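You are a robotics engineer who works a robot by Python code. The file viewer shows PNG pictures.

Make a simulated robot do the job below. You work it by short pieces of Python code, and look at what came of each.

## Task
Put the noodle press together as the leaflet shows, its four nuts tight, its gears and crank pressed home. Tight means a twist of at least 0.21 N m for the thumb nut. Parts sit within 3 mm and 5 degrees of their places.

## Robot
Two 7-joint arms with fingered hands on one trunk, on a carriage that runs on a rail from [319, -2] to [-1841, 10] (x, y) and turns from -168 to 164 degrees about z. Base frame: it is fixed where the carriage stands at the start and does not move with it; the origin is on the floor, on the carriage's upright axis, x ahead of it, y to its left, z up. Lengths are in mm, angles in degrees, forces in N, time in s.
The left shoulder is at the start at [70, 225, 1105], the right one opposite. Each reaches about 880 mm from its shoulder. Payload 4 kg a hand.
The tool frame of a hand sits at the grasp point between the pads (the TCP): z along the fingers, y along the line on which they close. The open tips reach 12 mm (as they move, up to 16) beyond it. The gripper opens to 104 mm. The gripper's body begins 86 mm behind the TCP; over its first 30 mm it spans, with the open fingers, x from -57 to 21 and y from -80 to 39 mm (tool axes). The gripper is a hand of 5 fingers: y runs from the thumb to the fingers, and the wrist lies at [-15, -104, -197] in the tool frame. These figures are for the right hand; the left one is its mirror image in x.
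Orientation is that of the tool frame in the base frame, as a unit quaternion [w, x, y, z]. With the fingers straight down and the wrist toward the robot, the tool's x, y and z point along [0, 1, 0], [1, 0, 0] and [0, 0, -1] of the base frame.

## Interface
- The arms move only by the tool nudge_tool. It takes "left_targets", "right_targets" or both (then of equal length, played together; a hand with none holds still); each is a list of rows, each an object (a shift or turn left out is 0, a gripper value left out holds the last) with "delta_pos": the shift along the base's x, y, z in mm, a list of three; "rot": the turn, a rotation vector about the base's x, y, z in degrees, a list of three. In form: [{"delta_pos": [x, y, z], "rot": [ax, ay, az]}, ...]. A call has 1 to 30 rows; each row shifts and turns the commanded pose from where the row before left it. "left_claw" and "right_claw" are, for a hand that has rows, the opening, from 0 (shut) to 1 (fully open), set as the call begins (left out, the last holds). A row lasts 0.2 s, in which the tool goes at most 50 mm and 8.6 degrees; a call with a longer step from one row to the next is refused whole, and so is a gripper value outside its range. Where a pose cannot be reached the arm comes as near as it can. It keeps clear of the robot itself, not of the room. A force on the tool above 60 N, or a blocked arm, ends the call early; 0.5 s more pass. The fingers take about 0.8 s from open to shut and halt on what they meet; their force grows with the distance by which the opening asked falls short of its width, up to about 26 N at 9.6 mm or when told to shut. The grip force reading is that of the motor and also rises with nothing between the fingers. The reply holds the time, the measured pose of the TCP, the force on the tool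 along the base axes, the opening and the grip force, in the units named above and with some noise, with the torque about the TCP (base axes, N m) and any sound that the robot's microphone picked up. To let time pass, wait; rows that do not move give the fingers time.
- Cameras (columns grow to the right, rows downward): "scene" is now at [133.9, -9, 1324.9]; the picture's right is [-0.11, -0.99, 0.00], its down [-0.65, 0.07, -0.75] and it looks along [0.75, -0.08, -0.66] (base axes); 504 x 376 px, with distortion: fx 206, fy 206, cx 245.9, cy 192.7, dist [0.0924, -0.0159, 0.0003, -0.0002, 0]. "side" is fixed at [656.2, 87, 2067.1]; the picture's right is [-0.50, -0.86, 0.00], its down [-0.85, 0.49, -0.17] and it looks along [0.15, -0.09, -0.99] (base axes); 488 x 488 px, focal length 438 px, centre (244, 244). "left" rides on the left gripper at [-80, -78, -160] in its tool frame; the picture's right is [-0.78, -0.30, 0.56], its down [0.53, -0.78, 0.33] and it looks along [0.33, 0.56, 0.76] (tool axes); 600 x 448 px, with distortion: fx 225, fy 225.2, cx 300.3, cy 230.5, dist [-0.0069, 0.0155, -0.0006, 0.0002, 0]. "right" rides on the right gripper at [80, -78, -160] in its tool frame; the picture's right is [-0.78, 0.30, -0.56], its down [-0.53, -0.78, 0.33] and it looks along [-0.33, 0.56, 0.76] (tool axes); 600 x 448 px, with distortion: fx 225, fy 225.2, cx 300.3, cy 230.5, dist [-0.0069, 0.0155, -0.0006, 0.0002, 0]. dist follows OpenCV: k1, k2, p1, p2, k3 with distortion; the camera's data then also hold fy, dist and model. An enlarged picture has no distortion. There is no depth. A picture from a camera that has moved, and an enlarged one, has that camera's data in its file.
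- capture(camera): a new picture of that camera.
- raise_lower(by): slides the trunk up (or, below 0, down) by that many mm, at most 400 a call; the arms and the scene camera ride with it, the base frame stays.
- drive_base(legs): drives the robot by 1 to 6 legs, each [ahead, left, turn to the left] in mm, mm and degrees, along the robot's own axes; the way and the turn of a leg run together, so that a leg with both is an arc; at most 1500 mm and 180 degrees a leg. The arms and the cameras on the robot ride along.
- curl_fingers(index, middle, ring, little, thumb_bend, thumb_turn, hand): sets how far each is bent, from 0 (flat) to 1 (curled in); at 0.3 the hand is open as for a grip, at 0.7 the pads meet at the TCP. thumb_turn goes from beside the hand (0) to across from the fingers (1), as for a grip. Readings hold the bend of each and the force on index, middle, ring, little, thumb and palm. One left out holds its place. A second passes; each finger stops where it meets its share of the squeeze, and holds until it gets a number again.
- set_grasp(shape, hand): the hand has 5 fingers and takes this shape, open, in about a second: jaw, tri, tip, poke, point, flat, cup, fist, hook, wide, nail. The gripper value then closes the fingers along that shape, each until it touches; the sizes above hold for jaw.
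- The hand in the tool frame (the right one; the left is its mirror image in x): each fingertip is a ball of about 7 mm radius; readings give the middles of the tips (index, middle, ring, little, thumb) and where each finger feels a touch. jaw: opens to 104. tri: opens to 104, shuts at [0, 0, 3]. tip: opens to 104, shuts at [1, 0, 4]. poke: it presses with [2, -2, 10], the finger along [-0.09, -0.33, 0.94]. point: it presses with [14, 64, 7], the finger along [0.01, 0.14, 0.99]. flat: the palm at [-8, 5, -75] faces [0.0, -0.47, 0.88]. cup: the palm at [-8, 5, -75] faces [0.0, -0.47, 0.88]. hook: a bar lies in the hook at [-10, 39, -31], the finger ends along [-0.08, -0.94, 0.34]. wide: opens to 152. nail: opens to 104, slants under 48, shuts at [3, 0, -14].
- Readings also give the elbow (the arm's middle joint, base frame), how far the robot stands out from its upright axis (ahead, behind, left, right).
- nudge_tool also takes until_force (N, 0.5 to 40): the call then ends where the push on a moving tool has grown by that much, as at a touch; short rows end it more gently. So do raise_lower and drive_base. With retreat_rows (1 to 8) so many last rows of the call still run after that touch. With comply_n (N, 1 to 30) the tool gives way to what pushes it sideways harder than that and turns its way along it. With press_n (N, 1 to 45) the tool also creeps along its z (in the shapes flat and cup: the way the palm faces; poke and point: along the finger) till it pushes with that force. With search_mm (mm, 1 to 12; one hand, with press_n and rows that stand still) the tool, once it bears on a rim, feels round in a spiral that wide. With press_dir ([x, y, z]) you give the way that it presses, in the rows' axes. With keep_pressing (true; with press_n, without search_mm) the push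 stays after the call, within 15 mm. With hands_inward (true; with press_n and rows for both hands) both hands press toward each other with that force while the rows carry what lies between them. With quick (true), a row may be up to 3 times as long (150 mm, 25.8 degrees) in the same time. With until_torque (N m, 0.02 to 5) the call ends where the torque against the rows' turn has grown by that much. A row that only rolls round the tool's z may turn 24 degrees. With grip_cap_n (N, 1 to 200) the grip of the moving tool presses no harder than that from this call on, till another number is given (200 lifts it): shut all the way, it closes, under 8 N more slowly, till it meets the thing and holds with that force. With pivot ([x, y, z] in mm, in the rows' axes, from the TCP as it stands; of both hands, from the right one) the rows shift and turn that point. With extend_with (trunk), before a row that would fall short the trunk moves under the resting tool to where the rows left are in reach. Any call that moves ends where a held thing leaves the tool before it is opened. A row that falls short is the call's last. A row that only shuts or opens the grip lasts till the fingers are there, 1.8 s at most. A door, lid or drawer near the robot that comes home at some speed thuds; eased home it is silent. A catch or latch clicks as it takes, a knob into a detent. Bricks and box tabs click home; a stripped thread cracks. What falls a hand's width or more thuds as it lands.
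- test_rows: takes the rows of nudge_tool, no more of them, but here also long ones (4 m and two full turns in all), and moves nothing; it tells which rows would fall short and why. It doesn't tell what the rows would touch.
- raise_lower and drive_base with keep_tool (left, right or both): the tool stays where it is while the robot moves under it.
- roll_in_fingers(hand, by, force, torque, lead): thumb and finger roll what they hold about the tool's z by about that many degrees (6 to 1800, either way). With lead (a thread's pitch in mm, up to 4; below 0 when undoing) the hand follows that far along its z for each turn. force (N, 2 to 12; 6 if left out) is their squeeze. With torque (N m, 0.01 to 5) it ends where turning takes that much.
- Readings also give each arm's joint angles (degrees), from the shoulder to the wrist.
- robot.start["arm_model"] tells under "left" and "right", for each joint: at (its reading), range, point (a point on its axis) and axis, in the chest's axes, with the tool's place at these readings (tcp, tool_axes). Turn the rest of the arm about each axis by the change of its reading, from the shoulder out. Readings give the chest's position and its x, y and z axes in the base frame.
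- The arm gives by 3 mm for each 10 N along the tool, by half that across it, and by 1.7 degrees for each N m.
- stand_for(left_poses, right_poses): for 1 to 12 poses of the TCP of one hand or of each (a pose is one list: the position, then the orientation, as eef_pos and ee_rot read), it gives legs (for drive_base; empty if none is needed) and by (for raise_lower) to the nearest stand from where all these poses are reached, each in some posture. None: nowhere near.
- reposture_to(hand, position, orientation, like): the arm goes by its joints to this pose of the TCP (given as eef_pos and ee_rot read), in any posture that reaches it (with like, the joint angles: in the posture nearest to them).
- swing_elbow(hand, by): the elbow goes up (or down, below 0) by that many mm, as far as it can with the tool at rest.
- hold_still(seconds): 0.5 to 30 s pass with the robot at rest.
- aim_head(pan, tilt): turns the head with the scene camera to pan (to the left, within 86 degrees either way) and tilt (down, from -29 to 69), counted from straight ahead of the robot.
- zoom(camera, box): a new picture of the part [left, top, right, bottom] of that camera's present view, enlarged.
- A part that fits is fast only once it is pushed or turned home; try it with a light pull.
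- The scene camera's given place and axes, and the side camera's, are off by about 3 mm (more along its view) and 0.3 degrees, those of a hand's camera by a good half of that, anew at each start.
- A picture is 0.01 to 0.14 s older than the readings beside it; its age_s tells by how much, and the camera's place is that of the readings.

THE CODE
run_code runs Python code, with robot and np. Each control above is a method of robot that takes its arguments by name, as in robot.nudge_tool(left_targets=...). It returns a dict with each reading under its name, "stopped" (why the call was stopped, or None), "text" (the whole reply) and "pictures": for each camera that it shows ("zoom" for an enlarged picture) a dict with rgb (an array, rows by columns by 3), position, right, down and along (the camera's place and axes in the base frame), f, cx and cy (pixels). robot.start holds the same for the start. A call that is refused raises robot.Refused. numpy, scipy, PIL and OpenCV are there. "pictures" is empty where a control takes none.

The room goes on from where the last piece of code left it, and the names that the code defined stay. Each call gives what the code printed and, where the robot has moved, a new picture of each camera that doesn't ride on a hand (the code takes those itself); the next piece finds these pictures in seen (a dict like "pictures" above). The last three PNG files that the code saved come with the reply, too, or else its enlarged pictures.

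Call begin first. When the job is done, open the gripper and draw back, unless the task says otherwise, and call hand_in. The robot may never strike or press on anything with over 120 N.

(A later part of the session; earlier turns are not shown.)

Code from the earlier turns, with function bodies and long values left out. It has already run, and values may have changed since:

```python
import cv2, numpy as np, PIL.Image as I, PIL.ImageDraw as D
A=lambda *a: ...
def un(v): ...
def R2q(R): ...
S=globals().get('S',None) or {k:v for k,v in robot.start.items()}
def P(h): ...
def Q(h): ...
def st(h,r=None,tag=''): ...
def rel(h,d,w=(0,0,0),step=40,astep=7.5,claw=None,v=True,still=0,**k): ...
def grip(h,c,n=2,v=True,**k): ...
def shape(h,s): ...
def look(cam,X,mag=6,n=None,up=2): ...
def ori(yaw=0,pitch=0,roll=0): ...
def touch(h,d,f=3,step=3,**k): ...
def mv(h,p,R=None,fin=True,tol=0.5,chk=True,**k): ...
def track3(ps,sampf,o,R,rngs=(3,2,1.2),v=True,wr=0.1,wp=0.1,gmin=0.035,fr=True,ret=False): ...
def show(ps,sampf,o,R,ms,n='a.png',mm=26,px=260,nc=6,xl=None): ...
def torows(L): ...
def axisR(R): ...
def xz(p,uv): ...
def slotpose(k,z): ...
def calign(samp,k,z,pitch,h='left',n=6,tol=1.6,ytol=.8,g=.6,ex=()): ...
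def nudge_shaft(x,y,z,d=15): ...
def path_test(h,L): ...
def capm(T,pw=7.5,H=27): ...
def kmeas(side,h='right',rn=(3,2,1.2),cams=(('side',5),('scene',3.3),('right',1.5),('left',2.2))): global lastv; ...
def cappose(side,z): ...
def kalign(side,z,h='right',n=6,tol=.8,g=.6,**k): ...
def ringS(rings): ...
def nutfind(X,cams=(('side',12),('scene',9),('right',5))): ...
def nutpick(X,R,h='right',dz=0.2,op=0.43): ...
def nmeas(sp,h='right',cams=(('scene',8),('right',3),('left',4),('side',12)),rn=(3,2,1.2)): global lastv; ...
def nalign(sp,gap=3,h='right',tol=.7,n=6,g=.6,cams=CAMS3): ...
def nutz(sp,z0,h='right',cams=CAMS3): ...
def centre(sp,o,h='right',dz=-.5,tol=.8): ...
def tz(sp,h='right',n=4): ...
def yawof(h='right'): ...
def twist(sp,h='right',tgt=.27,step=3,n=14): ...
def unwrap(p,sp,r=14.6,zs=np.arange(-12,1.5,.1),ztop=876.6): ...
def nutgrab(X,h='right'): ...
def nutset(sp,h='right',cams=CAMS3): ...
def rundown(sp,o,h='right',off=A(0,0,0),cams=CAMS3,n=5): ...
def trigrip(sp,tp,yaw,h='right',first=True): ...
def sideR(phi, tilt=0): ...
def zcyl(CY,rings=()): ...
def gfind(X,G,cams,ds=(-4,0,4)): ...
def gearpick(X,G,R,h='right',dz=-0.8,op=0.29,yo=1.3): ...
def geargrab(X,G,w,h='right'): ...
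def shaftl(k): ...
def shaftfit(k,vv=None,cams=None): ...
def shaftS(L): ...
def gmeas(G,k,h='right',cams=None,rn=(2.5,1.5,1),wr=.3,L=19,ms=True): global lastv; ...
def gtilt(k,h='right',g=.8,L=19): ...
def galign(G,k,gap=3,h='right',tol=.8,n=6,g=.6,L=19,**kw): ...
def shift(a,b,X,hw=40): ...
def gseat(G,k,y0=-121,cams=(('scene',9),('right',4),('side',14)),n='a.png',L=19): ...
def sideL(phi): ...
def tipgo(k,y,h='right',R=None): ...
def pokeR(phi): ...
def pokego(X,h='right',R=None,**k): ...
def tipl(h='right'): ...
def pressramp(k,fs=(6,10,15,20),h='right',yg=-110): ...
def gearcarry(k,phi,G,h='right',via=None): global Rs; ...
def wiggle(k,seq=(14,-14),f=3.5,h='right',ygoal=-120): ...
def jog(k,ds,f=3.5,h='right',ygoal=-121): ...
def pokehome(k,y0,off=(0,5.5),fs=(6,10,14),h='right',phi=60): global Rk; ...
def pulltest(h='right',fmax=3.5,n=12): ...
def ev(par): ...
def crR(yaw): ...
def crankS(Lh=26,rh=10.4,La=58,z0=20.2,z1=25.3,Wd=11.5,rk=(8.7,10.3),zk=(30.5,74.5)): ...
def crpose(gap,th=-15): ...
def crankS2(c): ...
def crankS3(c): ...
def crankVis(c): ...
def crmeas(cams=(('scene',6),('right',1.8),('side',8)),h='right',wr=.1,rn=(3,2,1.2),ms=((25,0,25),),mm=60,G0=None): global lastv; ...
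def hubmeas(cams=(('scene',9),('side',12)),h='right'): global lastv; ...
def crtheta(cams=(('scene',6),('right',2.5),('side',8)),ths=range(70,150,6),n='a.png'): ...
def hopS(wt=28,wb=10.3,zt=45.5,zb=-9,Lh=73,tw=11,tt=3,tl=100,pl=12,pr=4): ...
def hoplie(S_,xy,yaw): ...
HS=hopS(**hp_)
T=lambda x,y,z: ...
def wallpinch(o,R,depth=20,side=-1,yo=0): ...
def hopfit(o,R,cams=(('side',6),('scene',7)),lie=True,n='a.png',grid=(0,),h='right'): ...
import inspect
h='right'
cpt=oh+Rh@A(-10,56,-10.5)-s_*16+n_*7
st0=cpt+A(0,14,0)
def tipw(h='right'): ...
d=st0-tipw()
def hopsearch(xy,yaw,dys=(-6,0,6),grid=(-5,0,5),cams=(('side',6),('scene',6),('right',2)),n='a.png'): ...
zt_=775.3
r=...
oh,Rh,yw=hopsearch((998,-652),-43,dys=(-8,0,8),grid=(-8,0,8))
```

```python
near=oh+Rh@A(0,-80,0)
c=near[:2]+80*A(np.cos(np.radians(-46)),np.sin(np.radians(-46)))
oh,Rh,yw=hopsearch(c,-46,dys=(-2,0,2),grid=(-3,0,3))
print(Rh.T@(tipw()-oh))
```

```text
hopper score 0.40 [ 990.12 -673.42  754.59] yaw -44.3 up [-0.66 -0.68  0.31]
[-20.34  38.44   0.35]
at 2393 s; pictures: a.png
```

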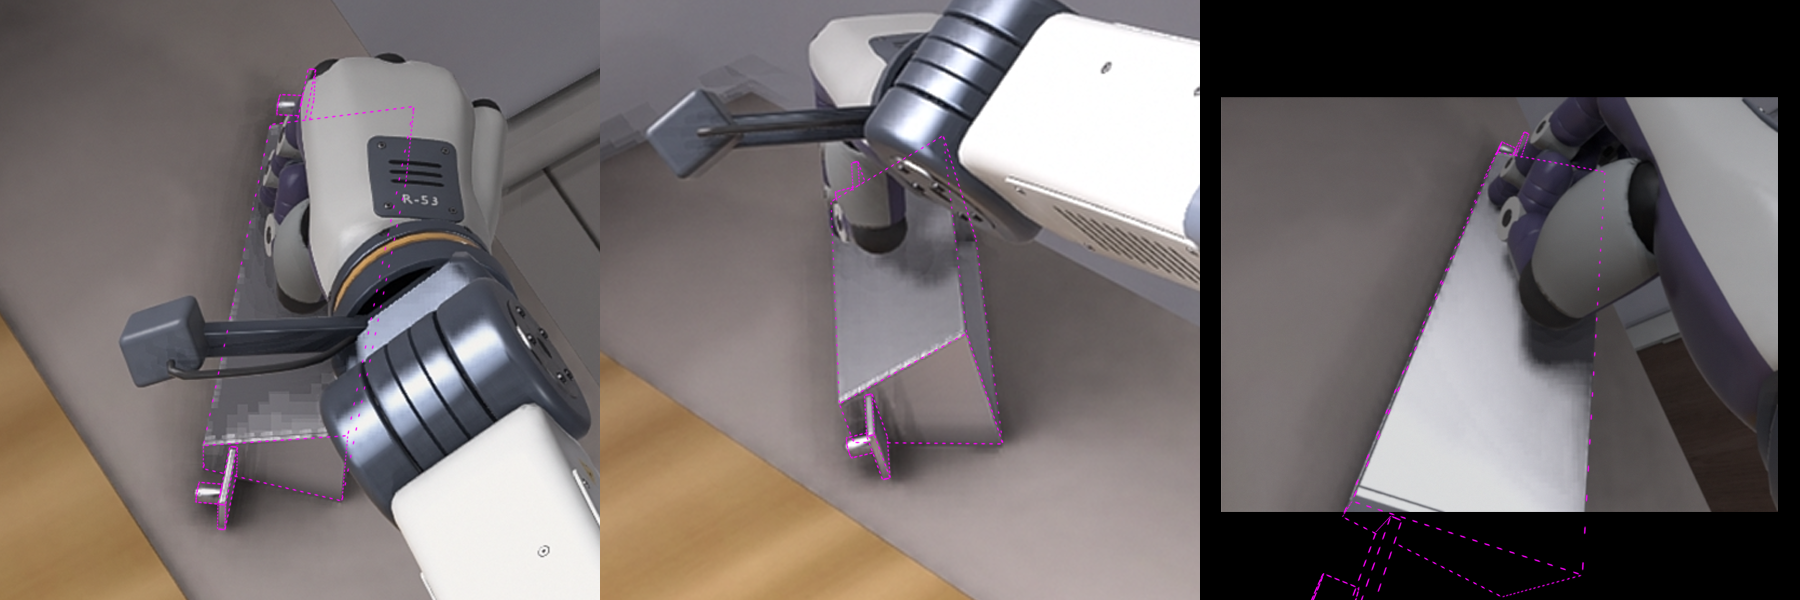

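```python
tp=A(S[h+'_fingertips'])[0]
def lowc(o,R,y=60,gap=0):
    e=o+R@A(-10,y,-10.5); u=R[:,2].copy(); u[2]=0; u=un(u); p=e-u*(7+gap); p[2]=761; return p
c0=lowc(oh,Rh,60,6); print(c0)
for yaw,pit in[(-35,20),(-50,15),(-60,12),(-70,10)]:
    R_=ori(yaw,pit); print(yaw,pit,end=' ')
    path_test(h,[(c0+A(0,0,20)-R_@tp,R_),(c0-R_@tp,R_),(A(1000,-728,761)-R_@tp,R_),(A(940,-738,761)-R_@tp,R_)])
for c,y in[((930,-690),-85),((920,-690),-85),((940,-695),-80),((910,-690),-90)]:
    o,R=hoplie(HS,c,y); pp,Rt=wallpinch(o,R); print(c,y,pp,end=' ')
    path_test(h,[(A(900,-600,900),ori(-20,30)),(pp+A(-40,0,90),Rt),(pp-40*Rt[:,2],Rt),(pp,Rt),(pp+A(0,0,80),Rt)])
```

```text
[1051.27 -696.66  761.  ]
-35 20 every row is in reach
-50 15 right hand would fall short: row 2 (row 2: the arm is stretched; short by 17.0 mm and 0.0 degrees; another posture of the arm reaches the last pose; with extend_with the robot looks for a place from which the rows are in reach)
-60 12 right hand would fall short: row 1, 2, 3 (row 1: the arm is stretched; short by 8.0 mm and 6.0 degrees; another posture of the arm reaches the last pose; with extend_with the robot looks for a place from which the rows are in reach)
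-70 10 right hand would fall short: row 1, 2, 3 (row 1: the arm is stretched; short by 11.0 mm and 12.0 degrees; another posture of the arm reaches the last pose; with extend_with the robot looks for a place from which the rows are in reach)
(930, -690) -85 [ 908.08 -691.92  783.95] every row is in reach
(920, -690) -85 [ 898.08 -691.92  783.95] every row is in reach
(940, -695) -80 [ 918.33 -698.82  783.95] right hand would fall short: row 4 (row 4: joint 4 at its end (1 is at the shoulder); short by 31.0 mm and 0.0 degrees; another posture of the arm reaches the last pose; with extend_with the robot looks for a place from which the rows are in reach)
(910, -690) -90 [ 888.   -690.    783.95] every row is in reach
at 2393 s; pictures: scene, side
```

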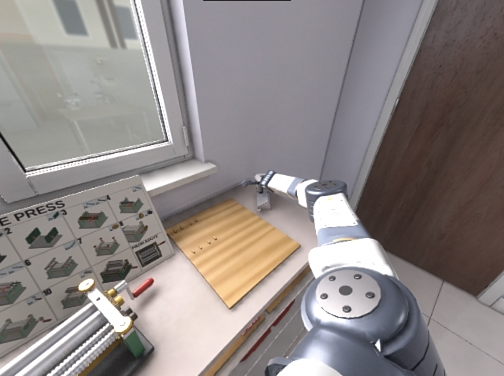

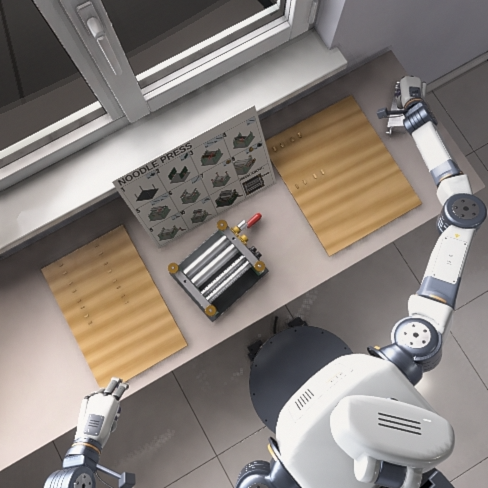

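```python
u=Rh[:,2].copy(); u[2]=0; u=un(u)
rel(h,-u*10+A(0,0,6))
c0=lowc(oh,Rh,60,6); c0[2]=763
pokego(c0+A(0,0,18),fin=False)
r=touch(h,c0-tipw(),f=2.5,step=3)
r=touch(h,A(1000,-722,763)-tipw(),f=3,step=3)
print(tipw())
t=tipw(); v=un((t-(oh+Rh@A(0,-75,-12)))*A(1,1,0)); ywg=np.degrees(np.arctan2(v[1],v[0]))-3
o,R=hoplie(HS,(0,0),ywg); c=(t-(lowc(o,R,58)))[:2]
print(c,ywg)
oh,Rh,yw=hopsearch(c,ywg,dys=(-4,0,4),grid=(-5,0,5))
print(Rh.T@(tipw()-oh))
```

```text
rel r p [1026.2 -688.5  781.7] rot [ -6.29 -19.52 -34.99] F [0.4 0.9 0.4] T [0.0, 0.0, -0.02] gap 0.1 ff [0.0, 0.1, 0.0, 0.1, 0.0, 0.0]  
go err 1.2/0.8 r p [1051.3 -699.5  785.1] rot [ -5.29 -19.35 -34.65] F [-0.4 -1.   0.9] T [-0.01, -0.02, 0.04] gap 0.1 ff [0.0, 0.1, 0.0, 0.0, 0.0, 0.1]  
touch r p [1051.  -699.5  766.9] rot [ -5.45 -19.18 -34.55] F [ 0.7 -0.3 -0.2] T [0.0, -0.02, 0.01] gap 0.1 ff [0.1, 0.1, 0.0, 0.1, 0.0, 0.0]  
touch r p [ 998.1 -724.2  767. ] rot [ -5.45 -19.18 -34.55] F [ 0.1 -0.6  0.8] T [0.0, -0.03, 0.0] gap 0.1 ff [0.3, 0.0, 0.0, 0.0, 0.0, 0.0]  
[1000.24 -722.61  764.04]
[ 958.35 -677.76] -66.02960560553193
hopper score 0.17 [ 956.6  -681.32  755.89] yaw -61.4 up [-0.84 -0.46  0.31]
[-13.45  57.15 -15.15]
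at 2401 s; pictures: scene, side, a.png
```

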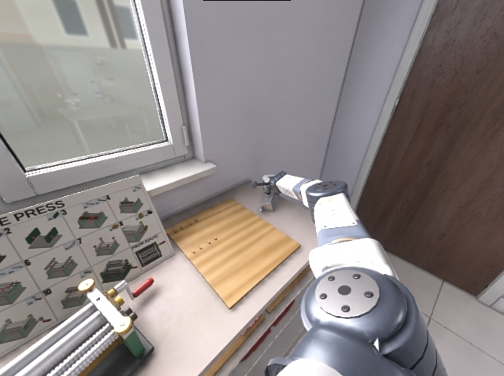

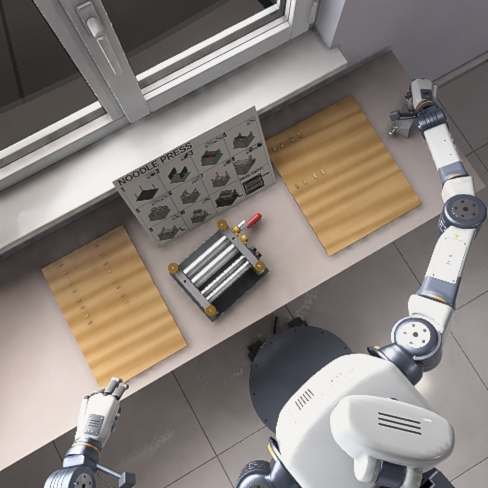

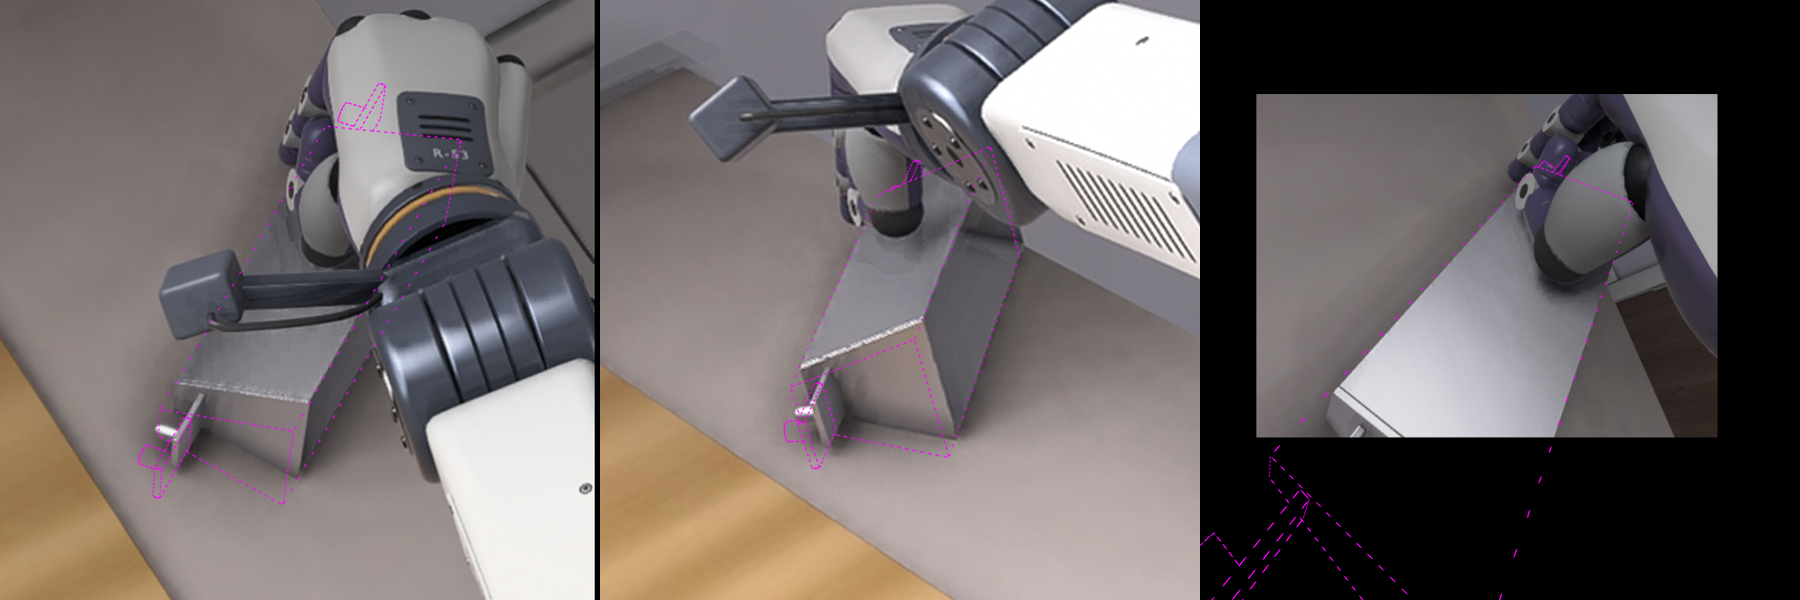

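```python
c=(oh+Rh[:,1]*13)[:2]
oh,Rh,yw=hopsearch(c,-62.5,dys=(-2,0,2),grid=(-3,0,3))
print(Rh.T@(tipw()-oh))
for c,y in[((920,-705),-85),((905,-705),-85),((905,-705),-90),((890,-705),-90),((880,-700),-80),((880,-705),-95)]:
    o,R=hoplie(HS,c,y); pp,Rt=wallpinch(o,R); print(c,y,pp,end=' ')
    path_test(h,[(A(900,-600,900),ori(-20,30)),(pp+A(-40,0,90),Rt),(pp-40*Rt[:,2],Rt),(pp,Rt),(pp+A(0,0,80),Rt)])
```

```text
hopper score 0.36 [ 963.7  -694.21  755.86] yaw -61.0 up [-0.83 -0.46  0.31]
[-12.77  42.68 -15.  ]
(920, -705) -85 [ 898.08 -706.92  783.95] every row is in reach
(905, -705) -85 [ 883.08 -706.92  783.95] every row is in reach
(905, -705) -90 [ 883.   -705.    783.95] every row is in reach
(890, -705) -90 [ 868.   -705.    783.95] every row is in reach
(880, -700) -80 [ 858.33 -703.82  783.95] every row is in reach
(880, -705) -95 [ 858.08 -703.08  783.95] every row is in reach
at 2401 s; pictures: scene, side, a.png
```

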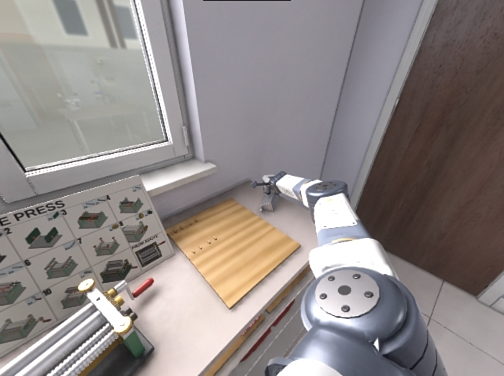

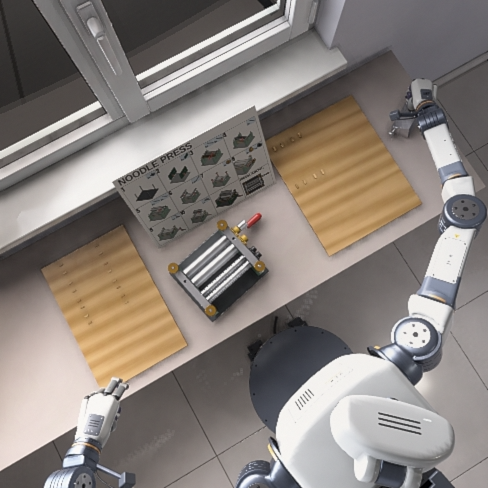

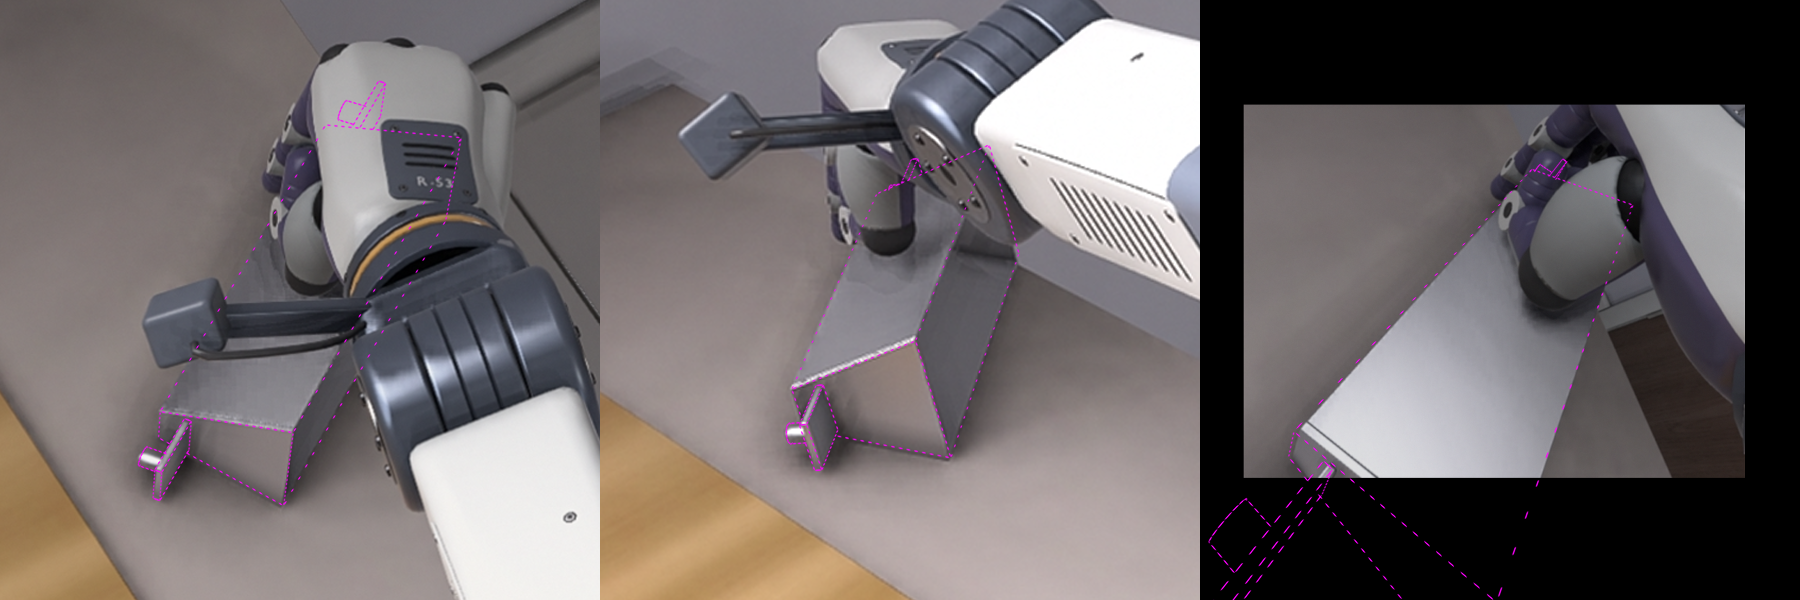

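```python
u=Rh[:,2].copy(); u[2]=0; u=un(u)
rel(h,-u*10+A(0,0,4))
c0=lowc(oh,Rh,59,6); c0[2]=763; print(c0)
R2=ori(-38,14)
path_test(h,[(c0+A(0,0,10)-R2@tp,R2),(c0-R2@tp,R2),(A(936,-752,763)-R2@tp,R2)])
```

```text
rel r p [1008.  -719.4  771.7] rot [ -5.37 -19.27 -34.65] F [ 1.1  0.3 -0.3] T [0.04, 0.04, 0.0] gap 0.1 ff [0.1, 0.0, 0.0, 0.0, 0.0, 0.1]  
[1015.07 -733.16  763.  ]
right hand would fall short: row 1, 2 (row 1: the arm is stretched; short by 3.0 mm and 1.0 degrees; another posture of the arm reaches the last pose; with extend_with the robot looks for a place from which the rows are in reach)
at 2401 s; pictures: scene, side
```

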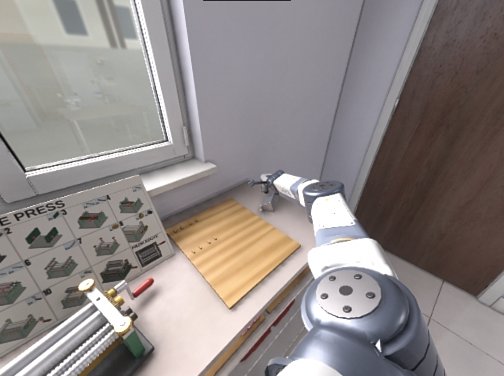

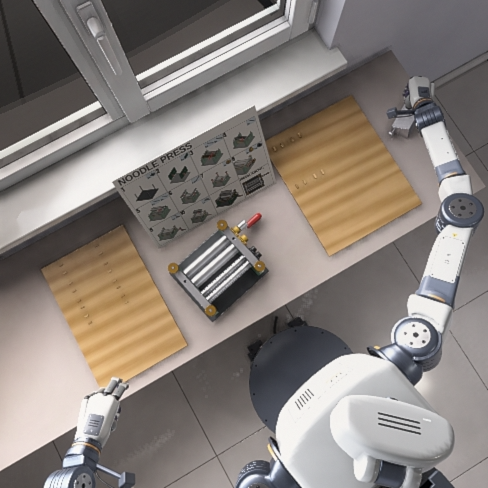

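```python
pokego(c0+A(0,0,5),fin=False)
r=touch(h,c0-tipw(),f=2.5,step=3)
r=touch(h,A(980,-745,763.5)-tipw(),f=3,step=3)
print(tipw())
path_test(h,[(A(985,-744,765)-R2@tp,R2),(A(940,-752,763)-R2@tp,R2)])
o,R=hoplie(HS,(0,0),-72); c=(tipw()-(lowc(o,R,52)))[:2]
oh,Rh,yw=hopsearch(c,-72,dys=(-3,0,3),grid=(-5,0,5))
print(Rh.T@(tipw()-oh))
```

```text
go err 1.1/0.3 r p [1012.3 -735.6  770.9] rot [ -6.2  -19.6  -34.57] F [0.6 0.  0.4] T [0.03, 0.0, 0.02] gap 0.1 ff [0.1, 0.0, 0.0, 0.0, 0.1, 0.0]  
touch r p [1011.3 -735.3  765. ] rot [ -6.2  -19.6  -34.57] F [-0.4 -0.2  0.3] T [0.0, 0.0, -0.01] gap 0.1 ff [0.1, 0.0, 0.0, 0.1, 0.1, 0.1]  
touch r p [ 979.4 -746.1  765.9] rot [ -6.2  -19.6  -34.57] F [ 0.3 -0.2  0.4] T [-0.01, 0.0, 0.01] gap 0.1 ff [0.4, 0.0, 0.0, 0.0, 0.1, 0.0]  
[ 980.97 -743.9   764.1 ]
every row is in reach
hopper score 0.42 [ 947.2  -703.87  754.77] yaw -70.8 up [-0.9  -0.31  0.3 ]
[-13.73  49.07 -15.25]
at 2406 s; pictures: scene, side, a.png
```

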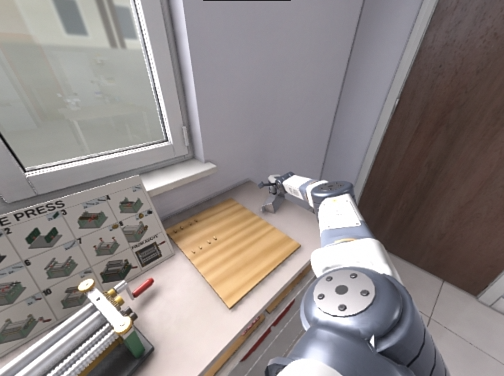

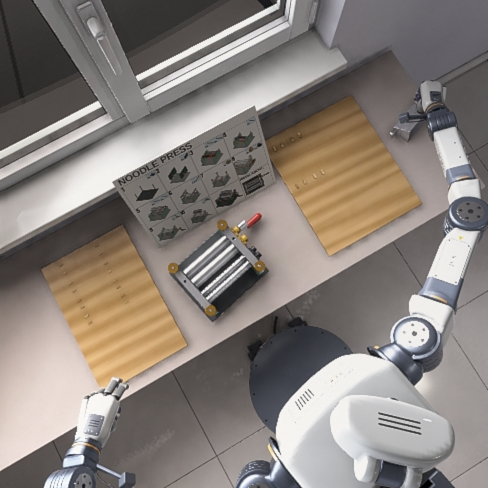

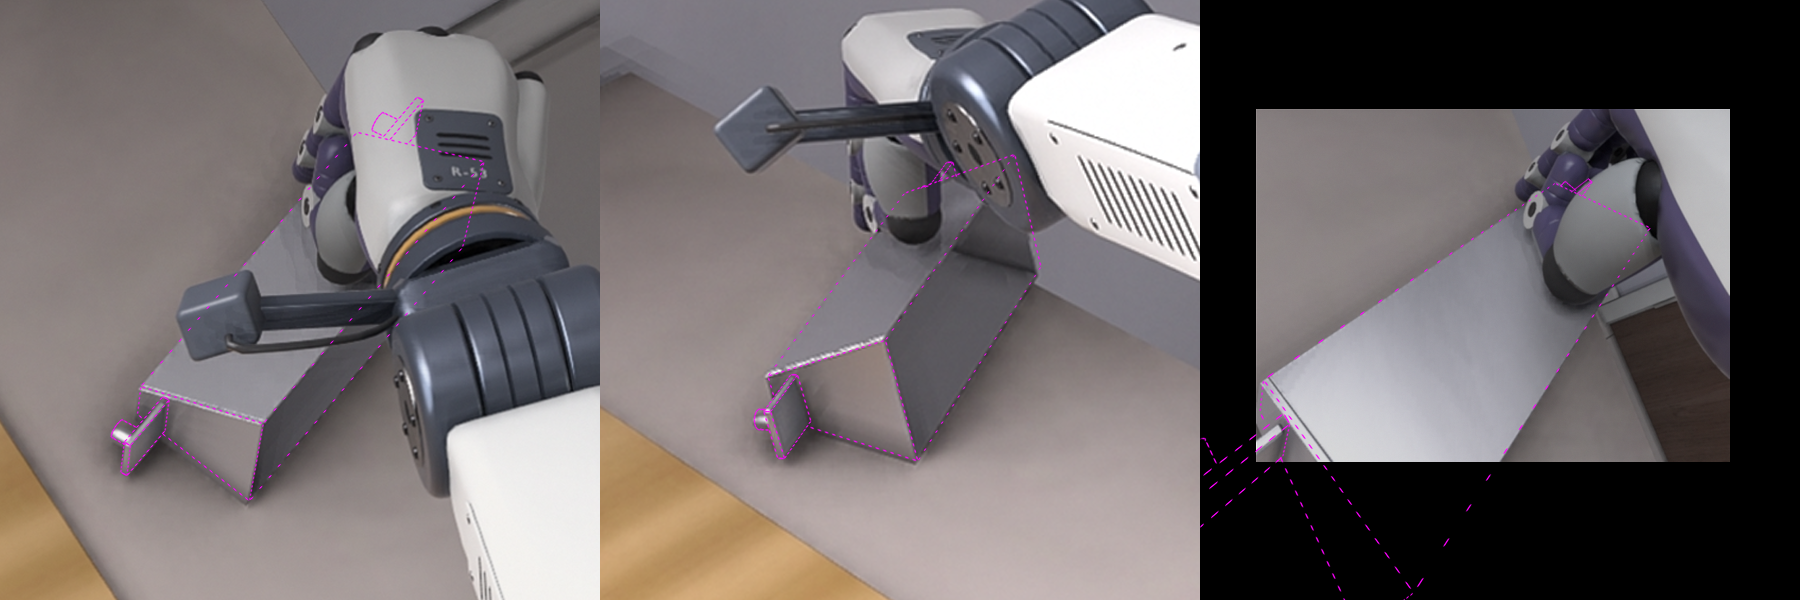

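```python
pokego(A(987,-748,764),R=R2,fin=False)
r=touch(h,A(937,-753,763.5)-tipw(),f=3,step=3)
print(tipw())
t=tipw()
rel(h,A(12,0,4))
pokego(A(960,-740,850),R=R2,fin=False)
mv(h,A(900,-560,900),ori(-20,25),fin=False)
o,R=hoplie(HS,(0,0),-86); c=(t-(lowc(o,R,44)))[:2]
oh,Rh,yw=hopsearch(c,-86,dys=(-3,0,3),grid=(-5,0,5),cams=(('side',6),('scene',6)))
pp,Rt=wallpinch(oh,Rh); print(pp)
path_test(h,[(A(900,-600,900),ori(-20,30)),(pp+A(-40,0,90),Rt),(pp-40*Rt[:,2],Rt),(pp,Rt),(pp+A(0,0,80),Rt)])
```

```text
go err 2.0/0.3 r p [ 984.  -748.9  766. ] rot [ -4.8  -13.23 -37.72] F [ 0.7 -0.5 -1.1] T [-0.01, 0.02, 0.04] gap 0.1 ff [0.0, 0.0, 0.1, 0.0, 0.1, 0.0]  
touch r p [ 935.1 -757.8  765.1] rot [ -4.8  -13.24 -37.82] F [ 0.2 -0.2  0.3] T [0.0, -0.01, -0.01] gap 0.1 ff [0.3, 0.0, 0.1, 0.1, 0.0, 0.0]  
[ 937.27 -756.97  762.3 ]
rel r p [ 947.4 -756.9  768.2] rot [ -4.8  -13.24 -37.82] F [-0.3 -0.1 -0.7] T [0.02, 0.01, 0.02] gap 0.1 ff [0.0, 0.0, 0.1, 0.0, 0.1, 0.0]  
go err 2.5/0.3 r p [ 958.4 -742.9  855. ] rot [ -4.71 -13.15 -37.87] F [-0.5 -0.1  0.1] T [-0.02, -0.03, 0.02] gap 0.1 ff [0.0, 0.0, 0.0, 0.0, 0.1, 0.0]  
go err 2.4/0.7 r p [ 898.6 -558.3  899.1] rot [ -4.52 -25.38 -19.55] F [ 0.1 -0.7 -0.1] T [0.01, -0.04, 0.04] gap 0.1 ff [0.0, 0.0, 0.0, 0.0, 0.0, 0.0]  
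hopper score 0.50 [ 915.72 -710.01  753.41] yaw -86.4 up [-0.95 -0.07  0.29]
[ 893.4  -711.98  783.33]
every row is in reach
at 2414 s; pictures: scene, side, a.png
```

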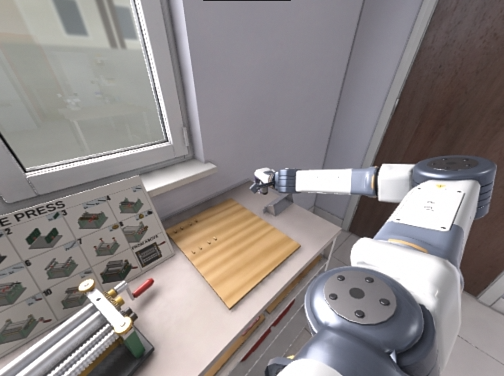

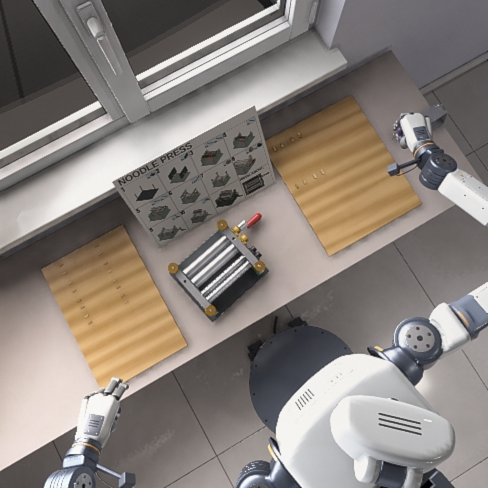

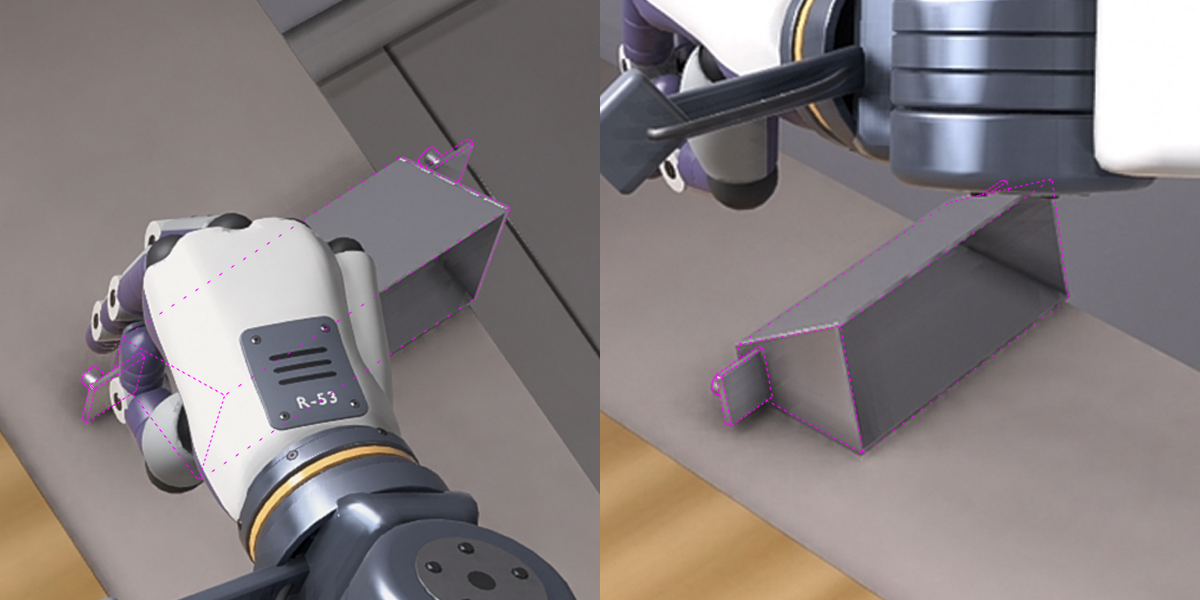

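```python
shape('tri',h) if 'shape' in inspect.signature(shape).parameters or list(inspect.signature(shape).parameters)[0]!='h' else shape(h,'tri')
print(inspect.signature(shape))
grip(h,0.22,n=4,grip_cap_n=4)
print(S[h+'_fingertips'])
mv(h,pp+A(-60,20,100),Rt,fin=False)
oh,Rh,yw=hopsearch(oh[:2],yw,dys=(-1.5,0,1.5),grid=(-2,0,2),cams=(('side',6),('scene',6),('right',2)))
```

```text
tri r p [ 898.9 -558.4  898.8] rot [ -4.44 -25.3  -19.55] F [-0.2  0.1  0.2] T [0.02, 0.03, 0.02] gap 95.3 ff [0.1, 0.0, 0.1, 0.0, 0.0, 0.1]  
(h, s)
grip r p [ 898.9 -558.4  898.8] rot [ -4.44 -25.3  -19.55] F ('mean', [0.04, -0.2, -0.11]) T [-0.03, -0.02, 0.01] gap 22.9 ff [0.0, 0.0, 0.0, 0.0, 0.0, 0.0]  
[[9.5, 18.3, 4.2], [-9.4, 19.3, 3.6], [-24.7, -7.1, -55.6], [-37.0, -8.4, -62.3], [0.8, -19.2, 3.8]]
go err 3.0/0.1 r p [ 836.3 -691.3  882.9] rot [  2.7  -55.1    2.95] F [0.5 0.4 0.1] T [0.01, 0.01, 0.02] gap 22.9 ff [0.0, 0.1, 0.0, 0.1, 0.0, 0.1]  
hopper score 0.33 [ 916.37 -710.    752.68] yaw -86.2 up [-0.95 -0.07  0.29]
at 2419 s; pictures: scene, side, a.png
```

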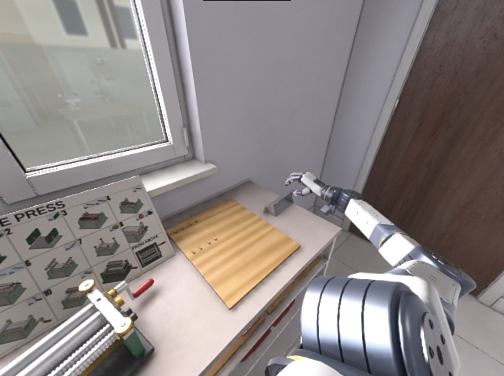

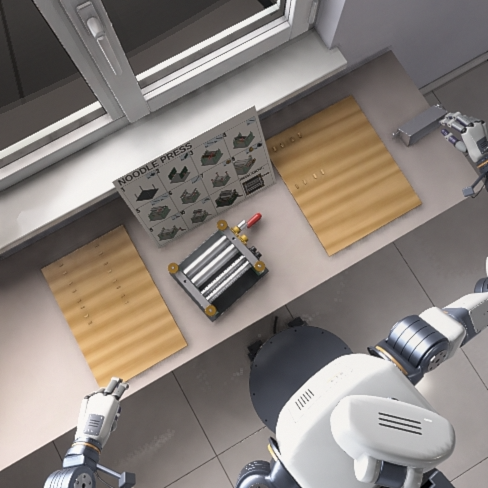

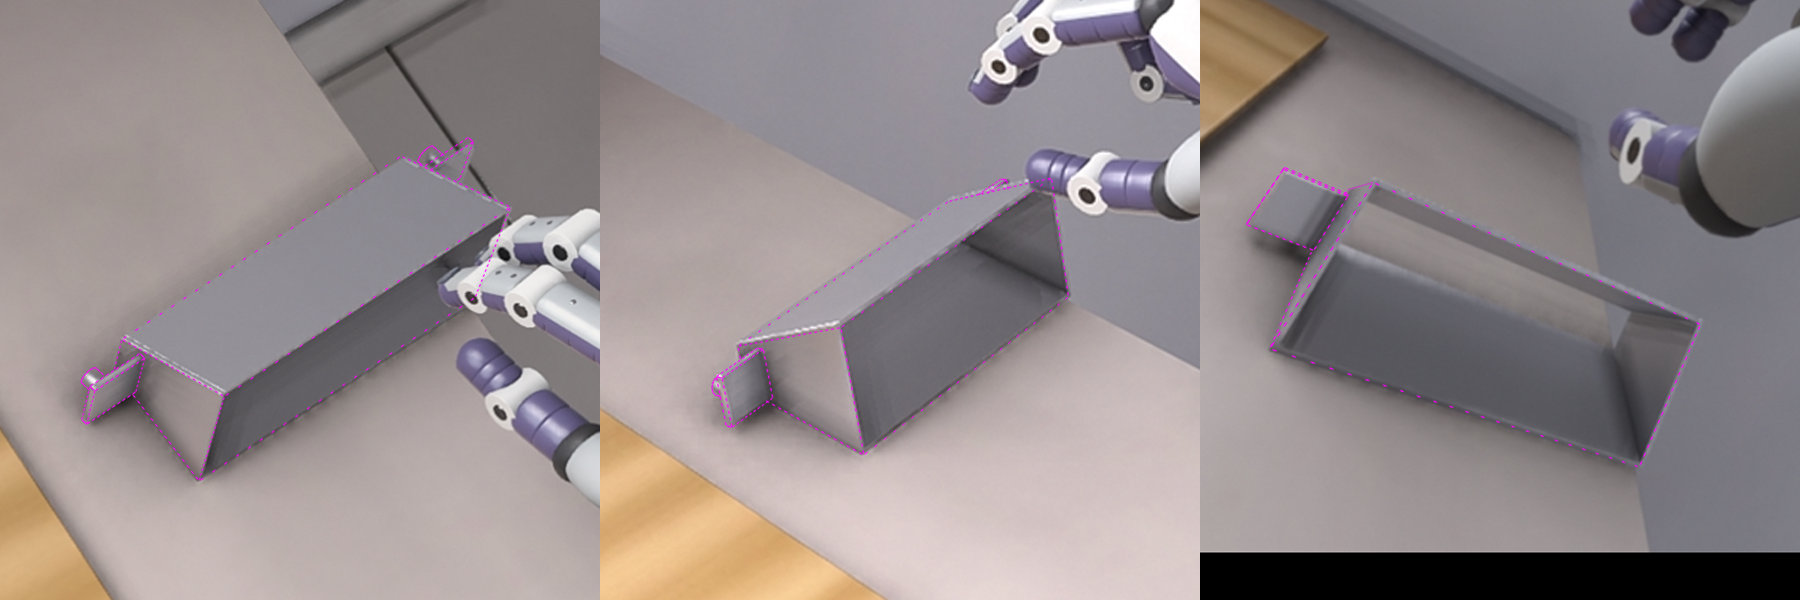

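```python
oh,Rh=hoplie(HS,(916.0,-710.0),-86.3)
pp,Rt=wallpinch(oh,Rh,depth=22); print(pp)
mv(h,pp-45*Rt[:,2]+A(0,0,20),Rt,fin=False)
mv(h,pp-38*Rt[:,2],Rt,tol=1)
print(S[h+'_elbow'] if h+'_elbow' in S else [k for k in S if 'elbow' in k])
oh2,Rh2,yw2=hopsearch(oh[:2],-86.3,dys=(0,),grid=(0,),cams=(('side',6),('scene',6),('right',2)))
```

```text
[ 895.66 -711.32  782.78]
go err 3.1/0.3 r p [ 858.2 -713.7  831.9] rot [  2.02 -54.38   3.45] F [ 0.5 -0.3  1.1] T [0.0, 0.02, 0.0] gap 22.9 ff [0.0, 0.0, 0.0, 0.0, 0.0, 0.1]  
fine 5 err [0.05 0.31 0.68]/0.23 r p [ 864.9 -713.   805.6] rot [  1.6  -54.45   3.28] F [-0.2  0.1  0. ] T [-0.01, 0.0, 0.02] gap 22.9 ff [0.0, 0.0, 0.0, 0.1, 0.0, 0.0]  
[456.6, -498.9, 927.7]
hopper score 0.36 [ 916.29 -710.71  752.5 ] yaw -86.4 up [-0.95 -0.06  0.3 ]
at 2424 s; pictures: scene, side, a.png
```

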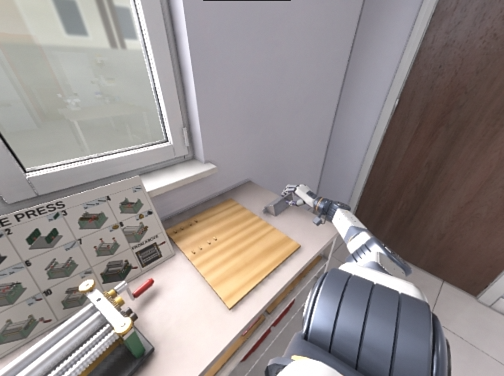

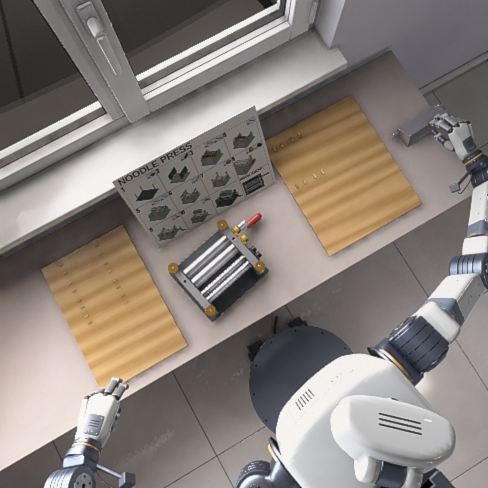

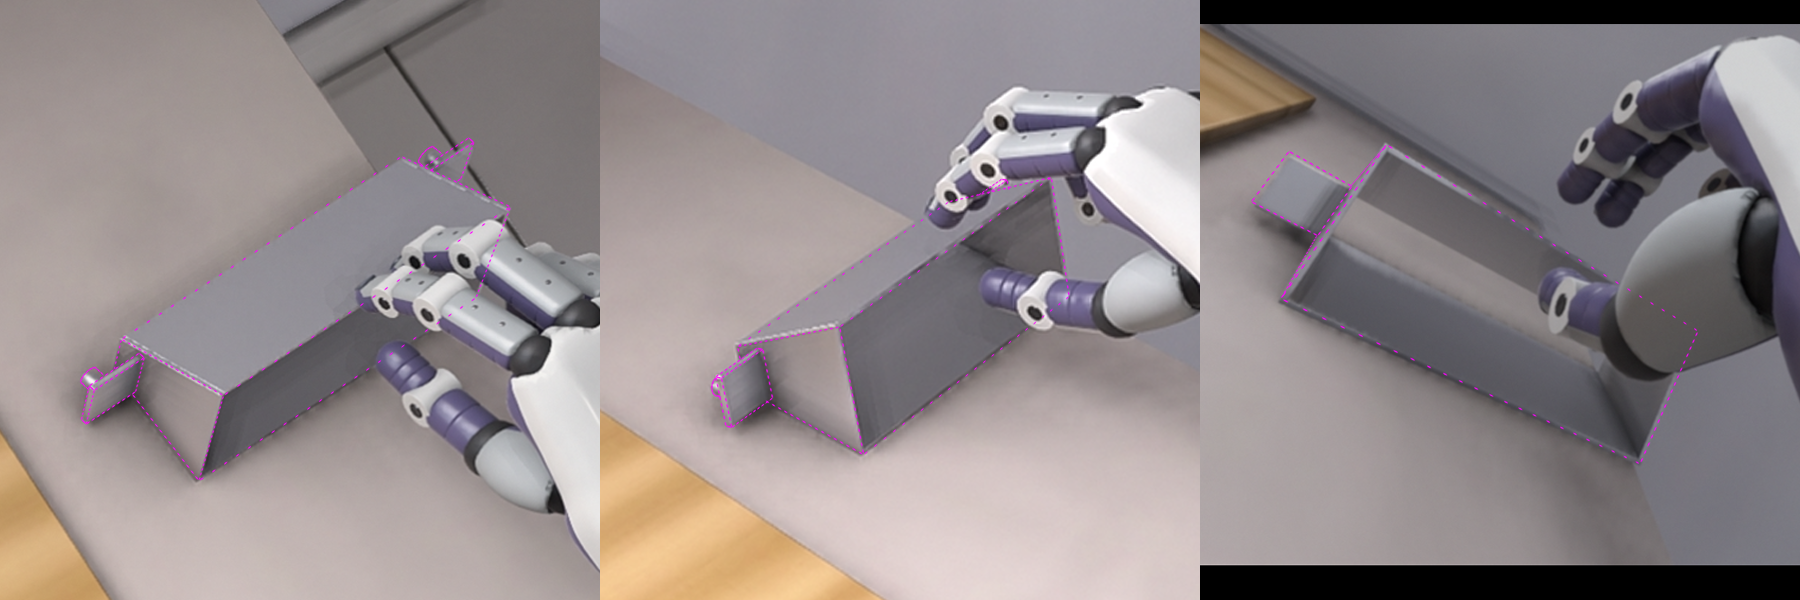

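```python
grip(h,0.16,n=3,grip_cap_n=4)
r=touch(h,pp-P(h),f=2.5,step=3)
print(P(h)-pp)
mv(h,pp,Rt,tol=.7)
oh2,Rh2,yw2=hopsearch(oh[:2],-86.3,dys=(0,),grid=(0,),cams=(('side',6),('scene',6),('right',2)))
```

```text
grip r p [ 864.9 -713.   805.7] rot [  1.6  -54.45   3.28] F ('mean', [0.09, 0.11, 0.08]) T [-0.01, 0.0, -0.03] gap 15.7 ff [0.0, 0.0, 0.1, 0.1, 0.0, 0.1]  
touch r p [ 864.9 -713.   805.7] rot [  1.6  -54.45   3.28] F [0.4 0.2 0.6] T [0.03, -0.01, 0.0] gap 15.7 ff [0.0, 0.0, 0.0, 0.0, 0.1, 0.0]  right hand out of reach, approached as far as the arm can: row 1 (row 1: joint 1, 3 at its end (1 is at the shoulder); short by 5.0 mm and 0.0 degrees)
[-30.76  -1.68  22.92]
Traceback (most recent call last):
  File "code236", line 5, in <module>
    mv(h,pp,Rt,tol=.7)
    ~~^^^^^^^^^^^^^^^^
Exception: NO right hand would fall short: row 1 (row 1: joint 1, 3 at its end (1 is at the shoulder); short by 37.0 mm and 0.0 degrees; another posture of the arm reaches the last pose; with extend_with the robot looks for a place from which the rows are in reach)
right fingertips at the last pose, as now bent (base frame): [[906.0, -702.0, 792.0], [907.0, -720.0, 792.0], [847.0, -740.0, 808.0], [842.0, -752.0
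at 2426 s; pictures: scene, side
```

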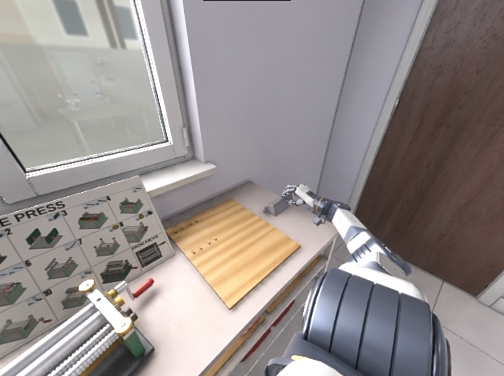

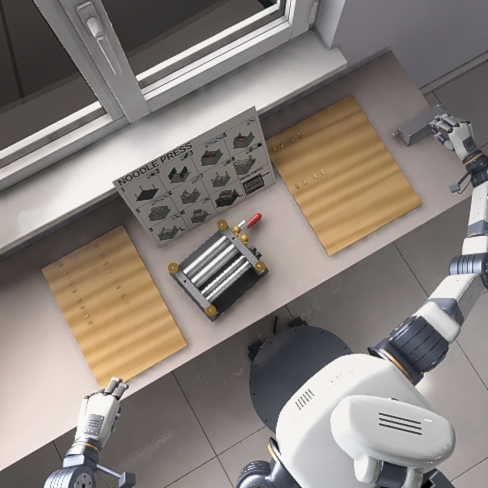

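```python
print([k for k in S if k.startswith('right')]); 
jk=[k for k in S if k.startswith('right') and 'joint' in k][0]; print(S[jk])
am=robot.start['arm_model']['right']
print(am.keys() if isinstance(am,dict) else type(am))
try: print([j['range'] for j in am['joints']])
except Exception as e: print(am)
print(robot.test_rows(right_targets=torows([(P(h),Q(h)),(pp,Rt)]))['text'])
print(robot.stand_for(right_poses=[list(pp)+list(R2q(Rt))])['text'])
```

```text
['right_eef_pos', 'right_ee_rot', 'right_wrist_force', 'right_torque', 'right_finger_gap', 'right_grasp_force', 'right_shape', 'right_bend', 'right_finger forces', 'right_fingertips', 'right_joint angles', 'right_elbow', 'right_mean force', "right joints allow a turn about the tool's z of", 'right_touch', 'right hand out of reach, approached as far as the arm can']
[169.3, 123.6, -147.2, 38.7, -23.4, 54.5, 71.3]
dict_keys(['at', 'range', 'point', 'axis', 'slides', 'tcp', 'tool_axes'])
{'at': [-6.87, 122.04, 25.52, 124.72, 97.23, -58.97, 51.5], 'range': [[-66.0, 170.0], [-23.0, 147.0], [-147.0, 147.0], [2.0, 144.0], [-164.0, 164.0], [-115.0, 115.0], [-172.0, 172.0]], 'point': [[70.0, -155.0, 0.0], [70.0, -225.0, 0.0], [76.5, -311.5, 53.7], [110.4, -508.7, 184.2], [197.5, -451.3, 186.4], [357.7, -305.4, 166.7], [390.8, -305.4, 122.8]], 'axis': [[0.0, -1.0, 0.0], [-0.9928, 0.0, 0.1197], [0.0635, -0.8477, 0.5266], [-0.3361, 0.4787, 0.8111], [0.7362, 0.6706, -0.0907], [0.625, -0.6224, 0.4711], [0.6019, -0.0001, -0.7986]], 'slides': [False, False, False, False, False, False, False], 'tcp': [462.1, -290.4, -30.6], 'tool_axes': [[0.0, 1.0, -0.0002], [1.0, 0.0, 0.0001], [0.0001, -0.0002, -1.0]]}
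right hand would fall short: row 1 (row 1: joint 1, 3 at its end (1 is at the shoulder); short by 37.0 mm and 0.0 degrees; another posture of the arm reaches the last pose; with extend_with the robot looks for a place from which the rows are in reach)
right fingertips at the last pose, as now bent (base frame): [[906.0, -702.0, 792.0], [907.0, -720.0, 792.0], [847.0, -740.0, 808.0], [842.0, -752.0, 812.0], [887.0, -712.0, 767.0]]
legs: []
by: -300.0
at 2426 s; pictures: scene, side
```

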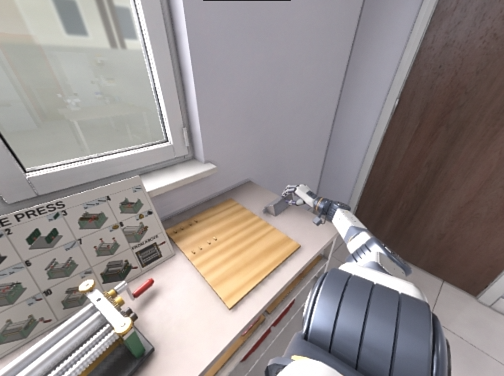

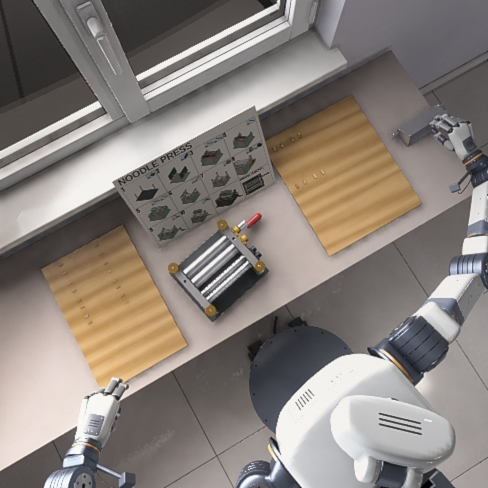

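```python
print([k for k in S if 'chest' in k], [S[k] for k in S if 'chest' in k])
from scipy.spatial.transform import Rotation as Ro
from scipy.optimize import least_squares
def fkc(q,h='right'):
    am=robot.start['arm_model'][h]; R=np.eye(3); t=np.zeros(3); pts=[]
    for i in range(7):
        p=A(am['point'][i]); Ri=Ro.from_rotvec(un(A(am['axis'][i]))*np.radians(q[i]-am['at'][i])).as_matrix()
        pts.append(R@p+t); t=R@(p-Ri@p)+t; R=R@Ri
    return R@A(am['tcp'])+t,R@A(am['tool_axes']).T,A(pts)
print(fkc(S[jk])[:2])
```

```text
['chest position', 'chest axes'] [[309.3, -1.9, 1104.1], [[0.9832, 0.1823, 0.0], [-0.1823, 0.9832, 0.0], [0.0, 0.0, 1.0]]]
(array([ 415.52, -800.09, -298.63]), array([[ 0.12,  0.58,  0.81],
       [ 0.99, -0.07, -0.1 ],
       [-0.  ,  0.81, -0.58]]))
at 2426 s; pictures: none, as the robot has not moved
```

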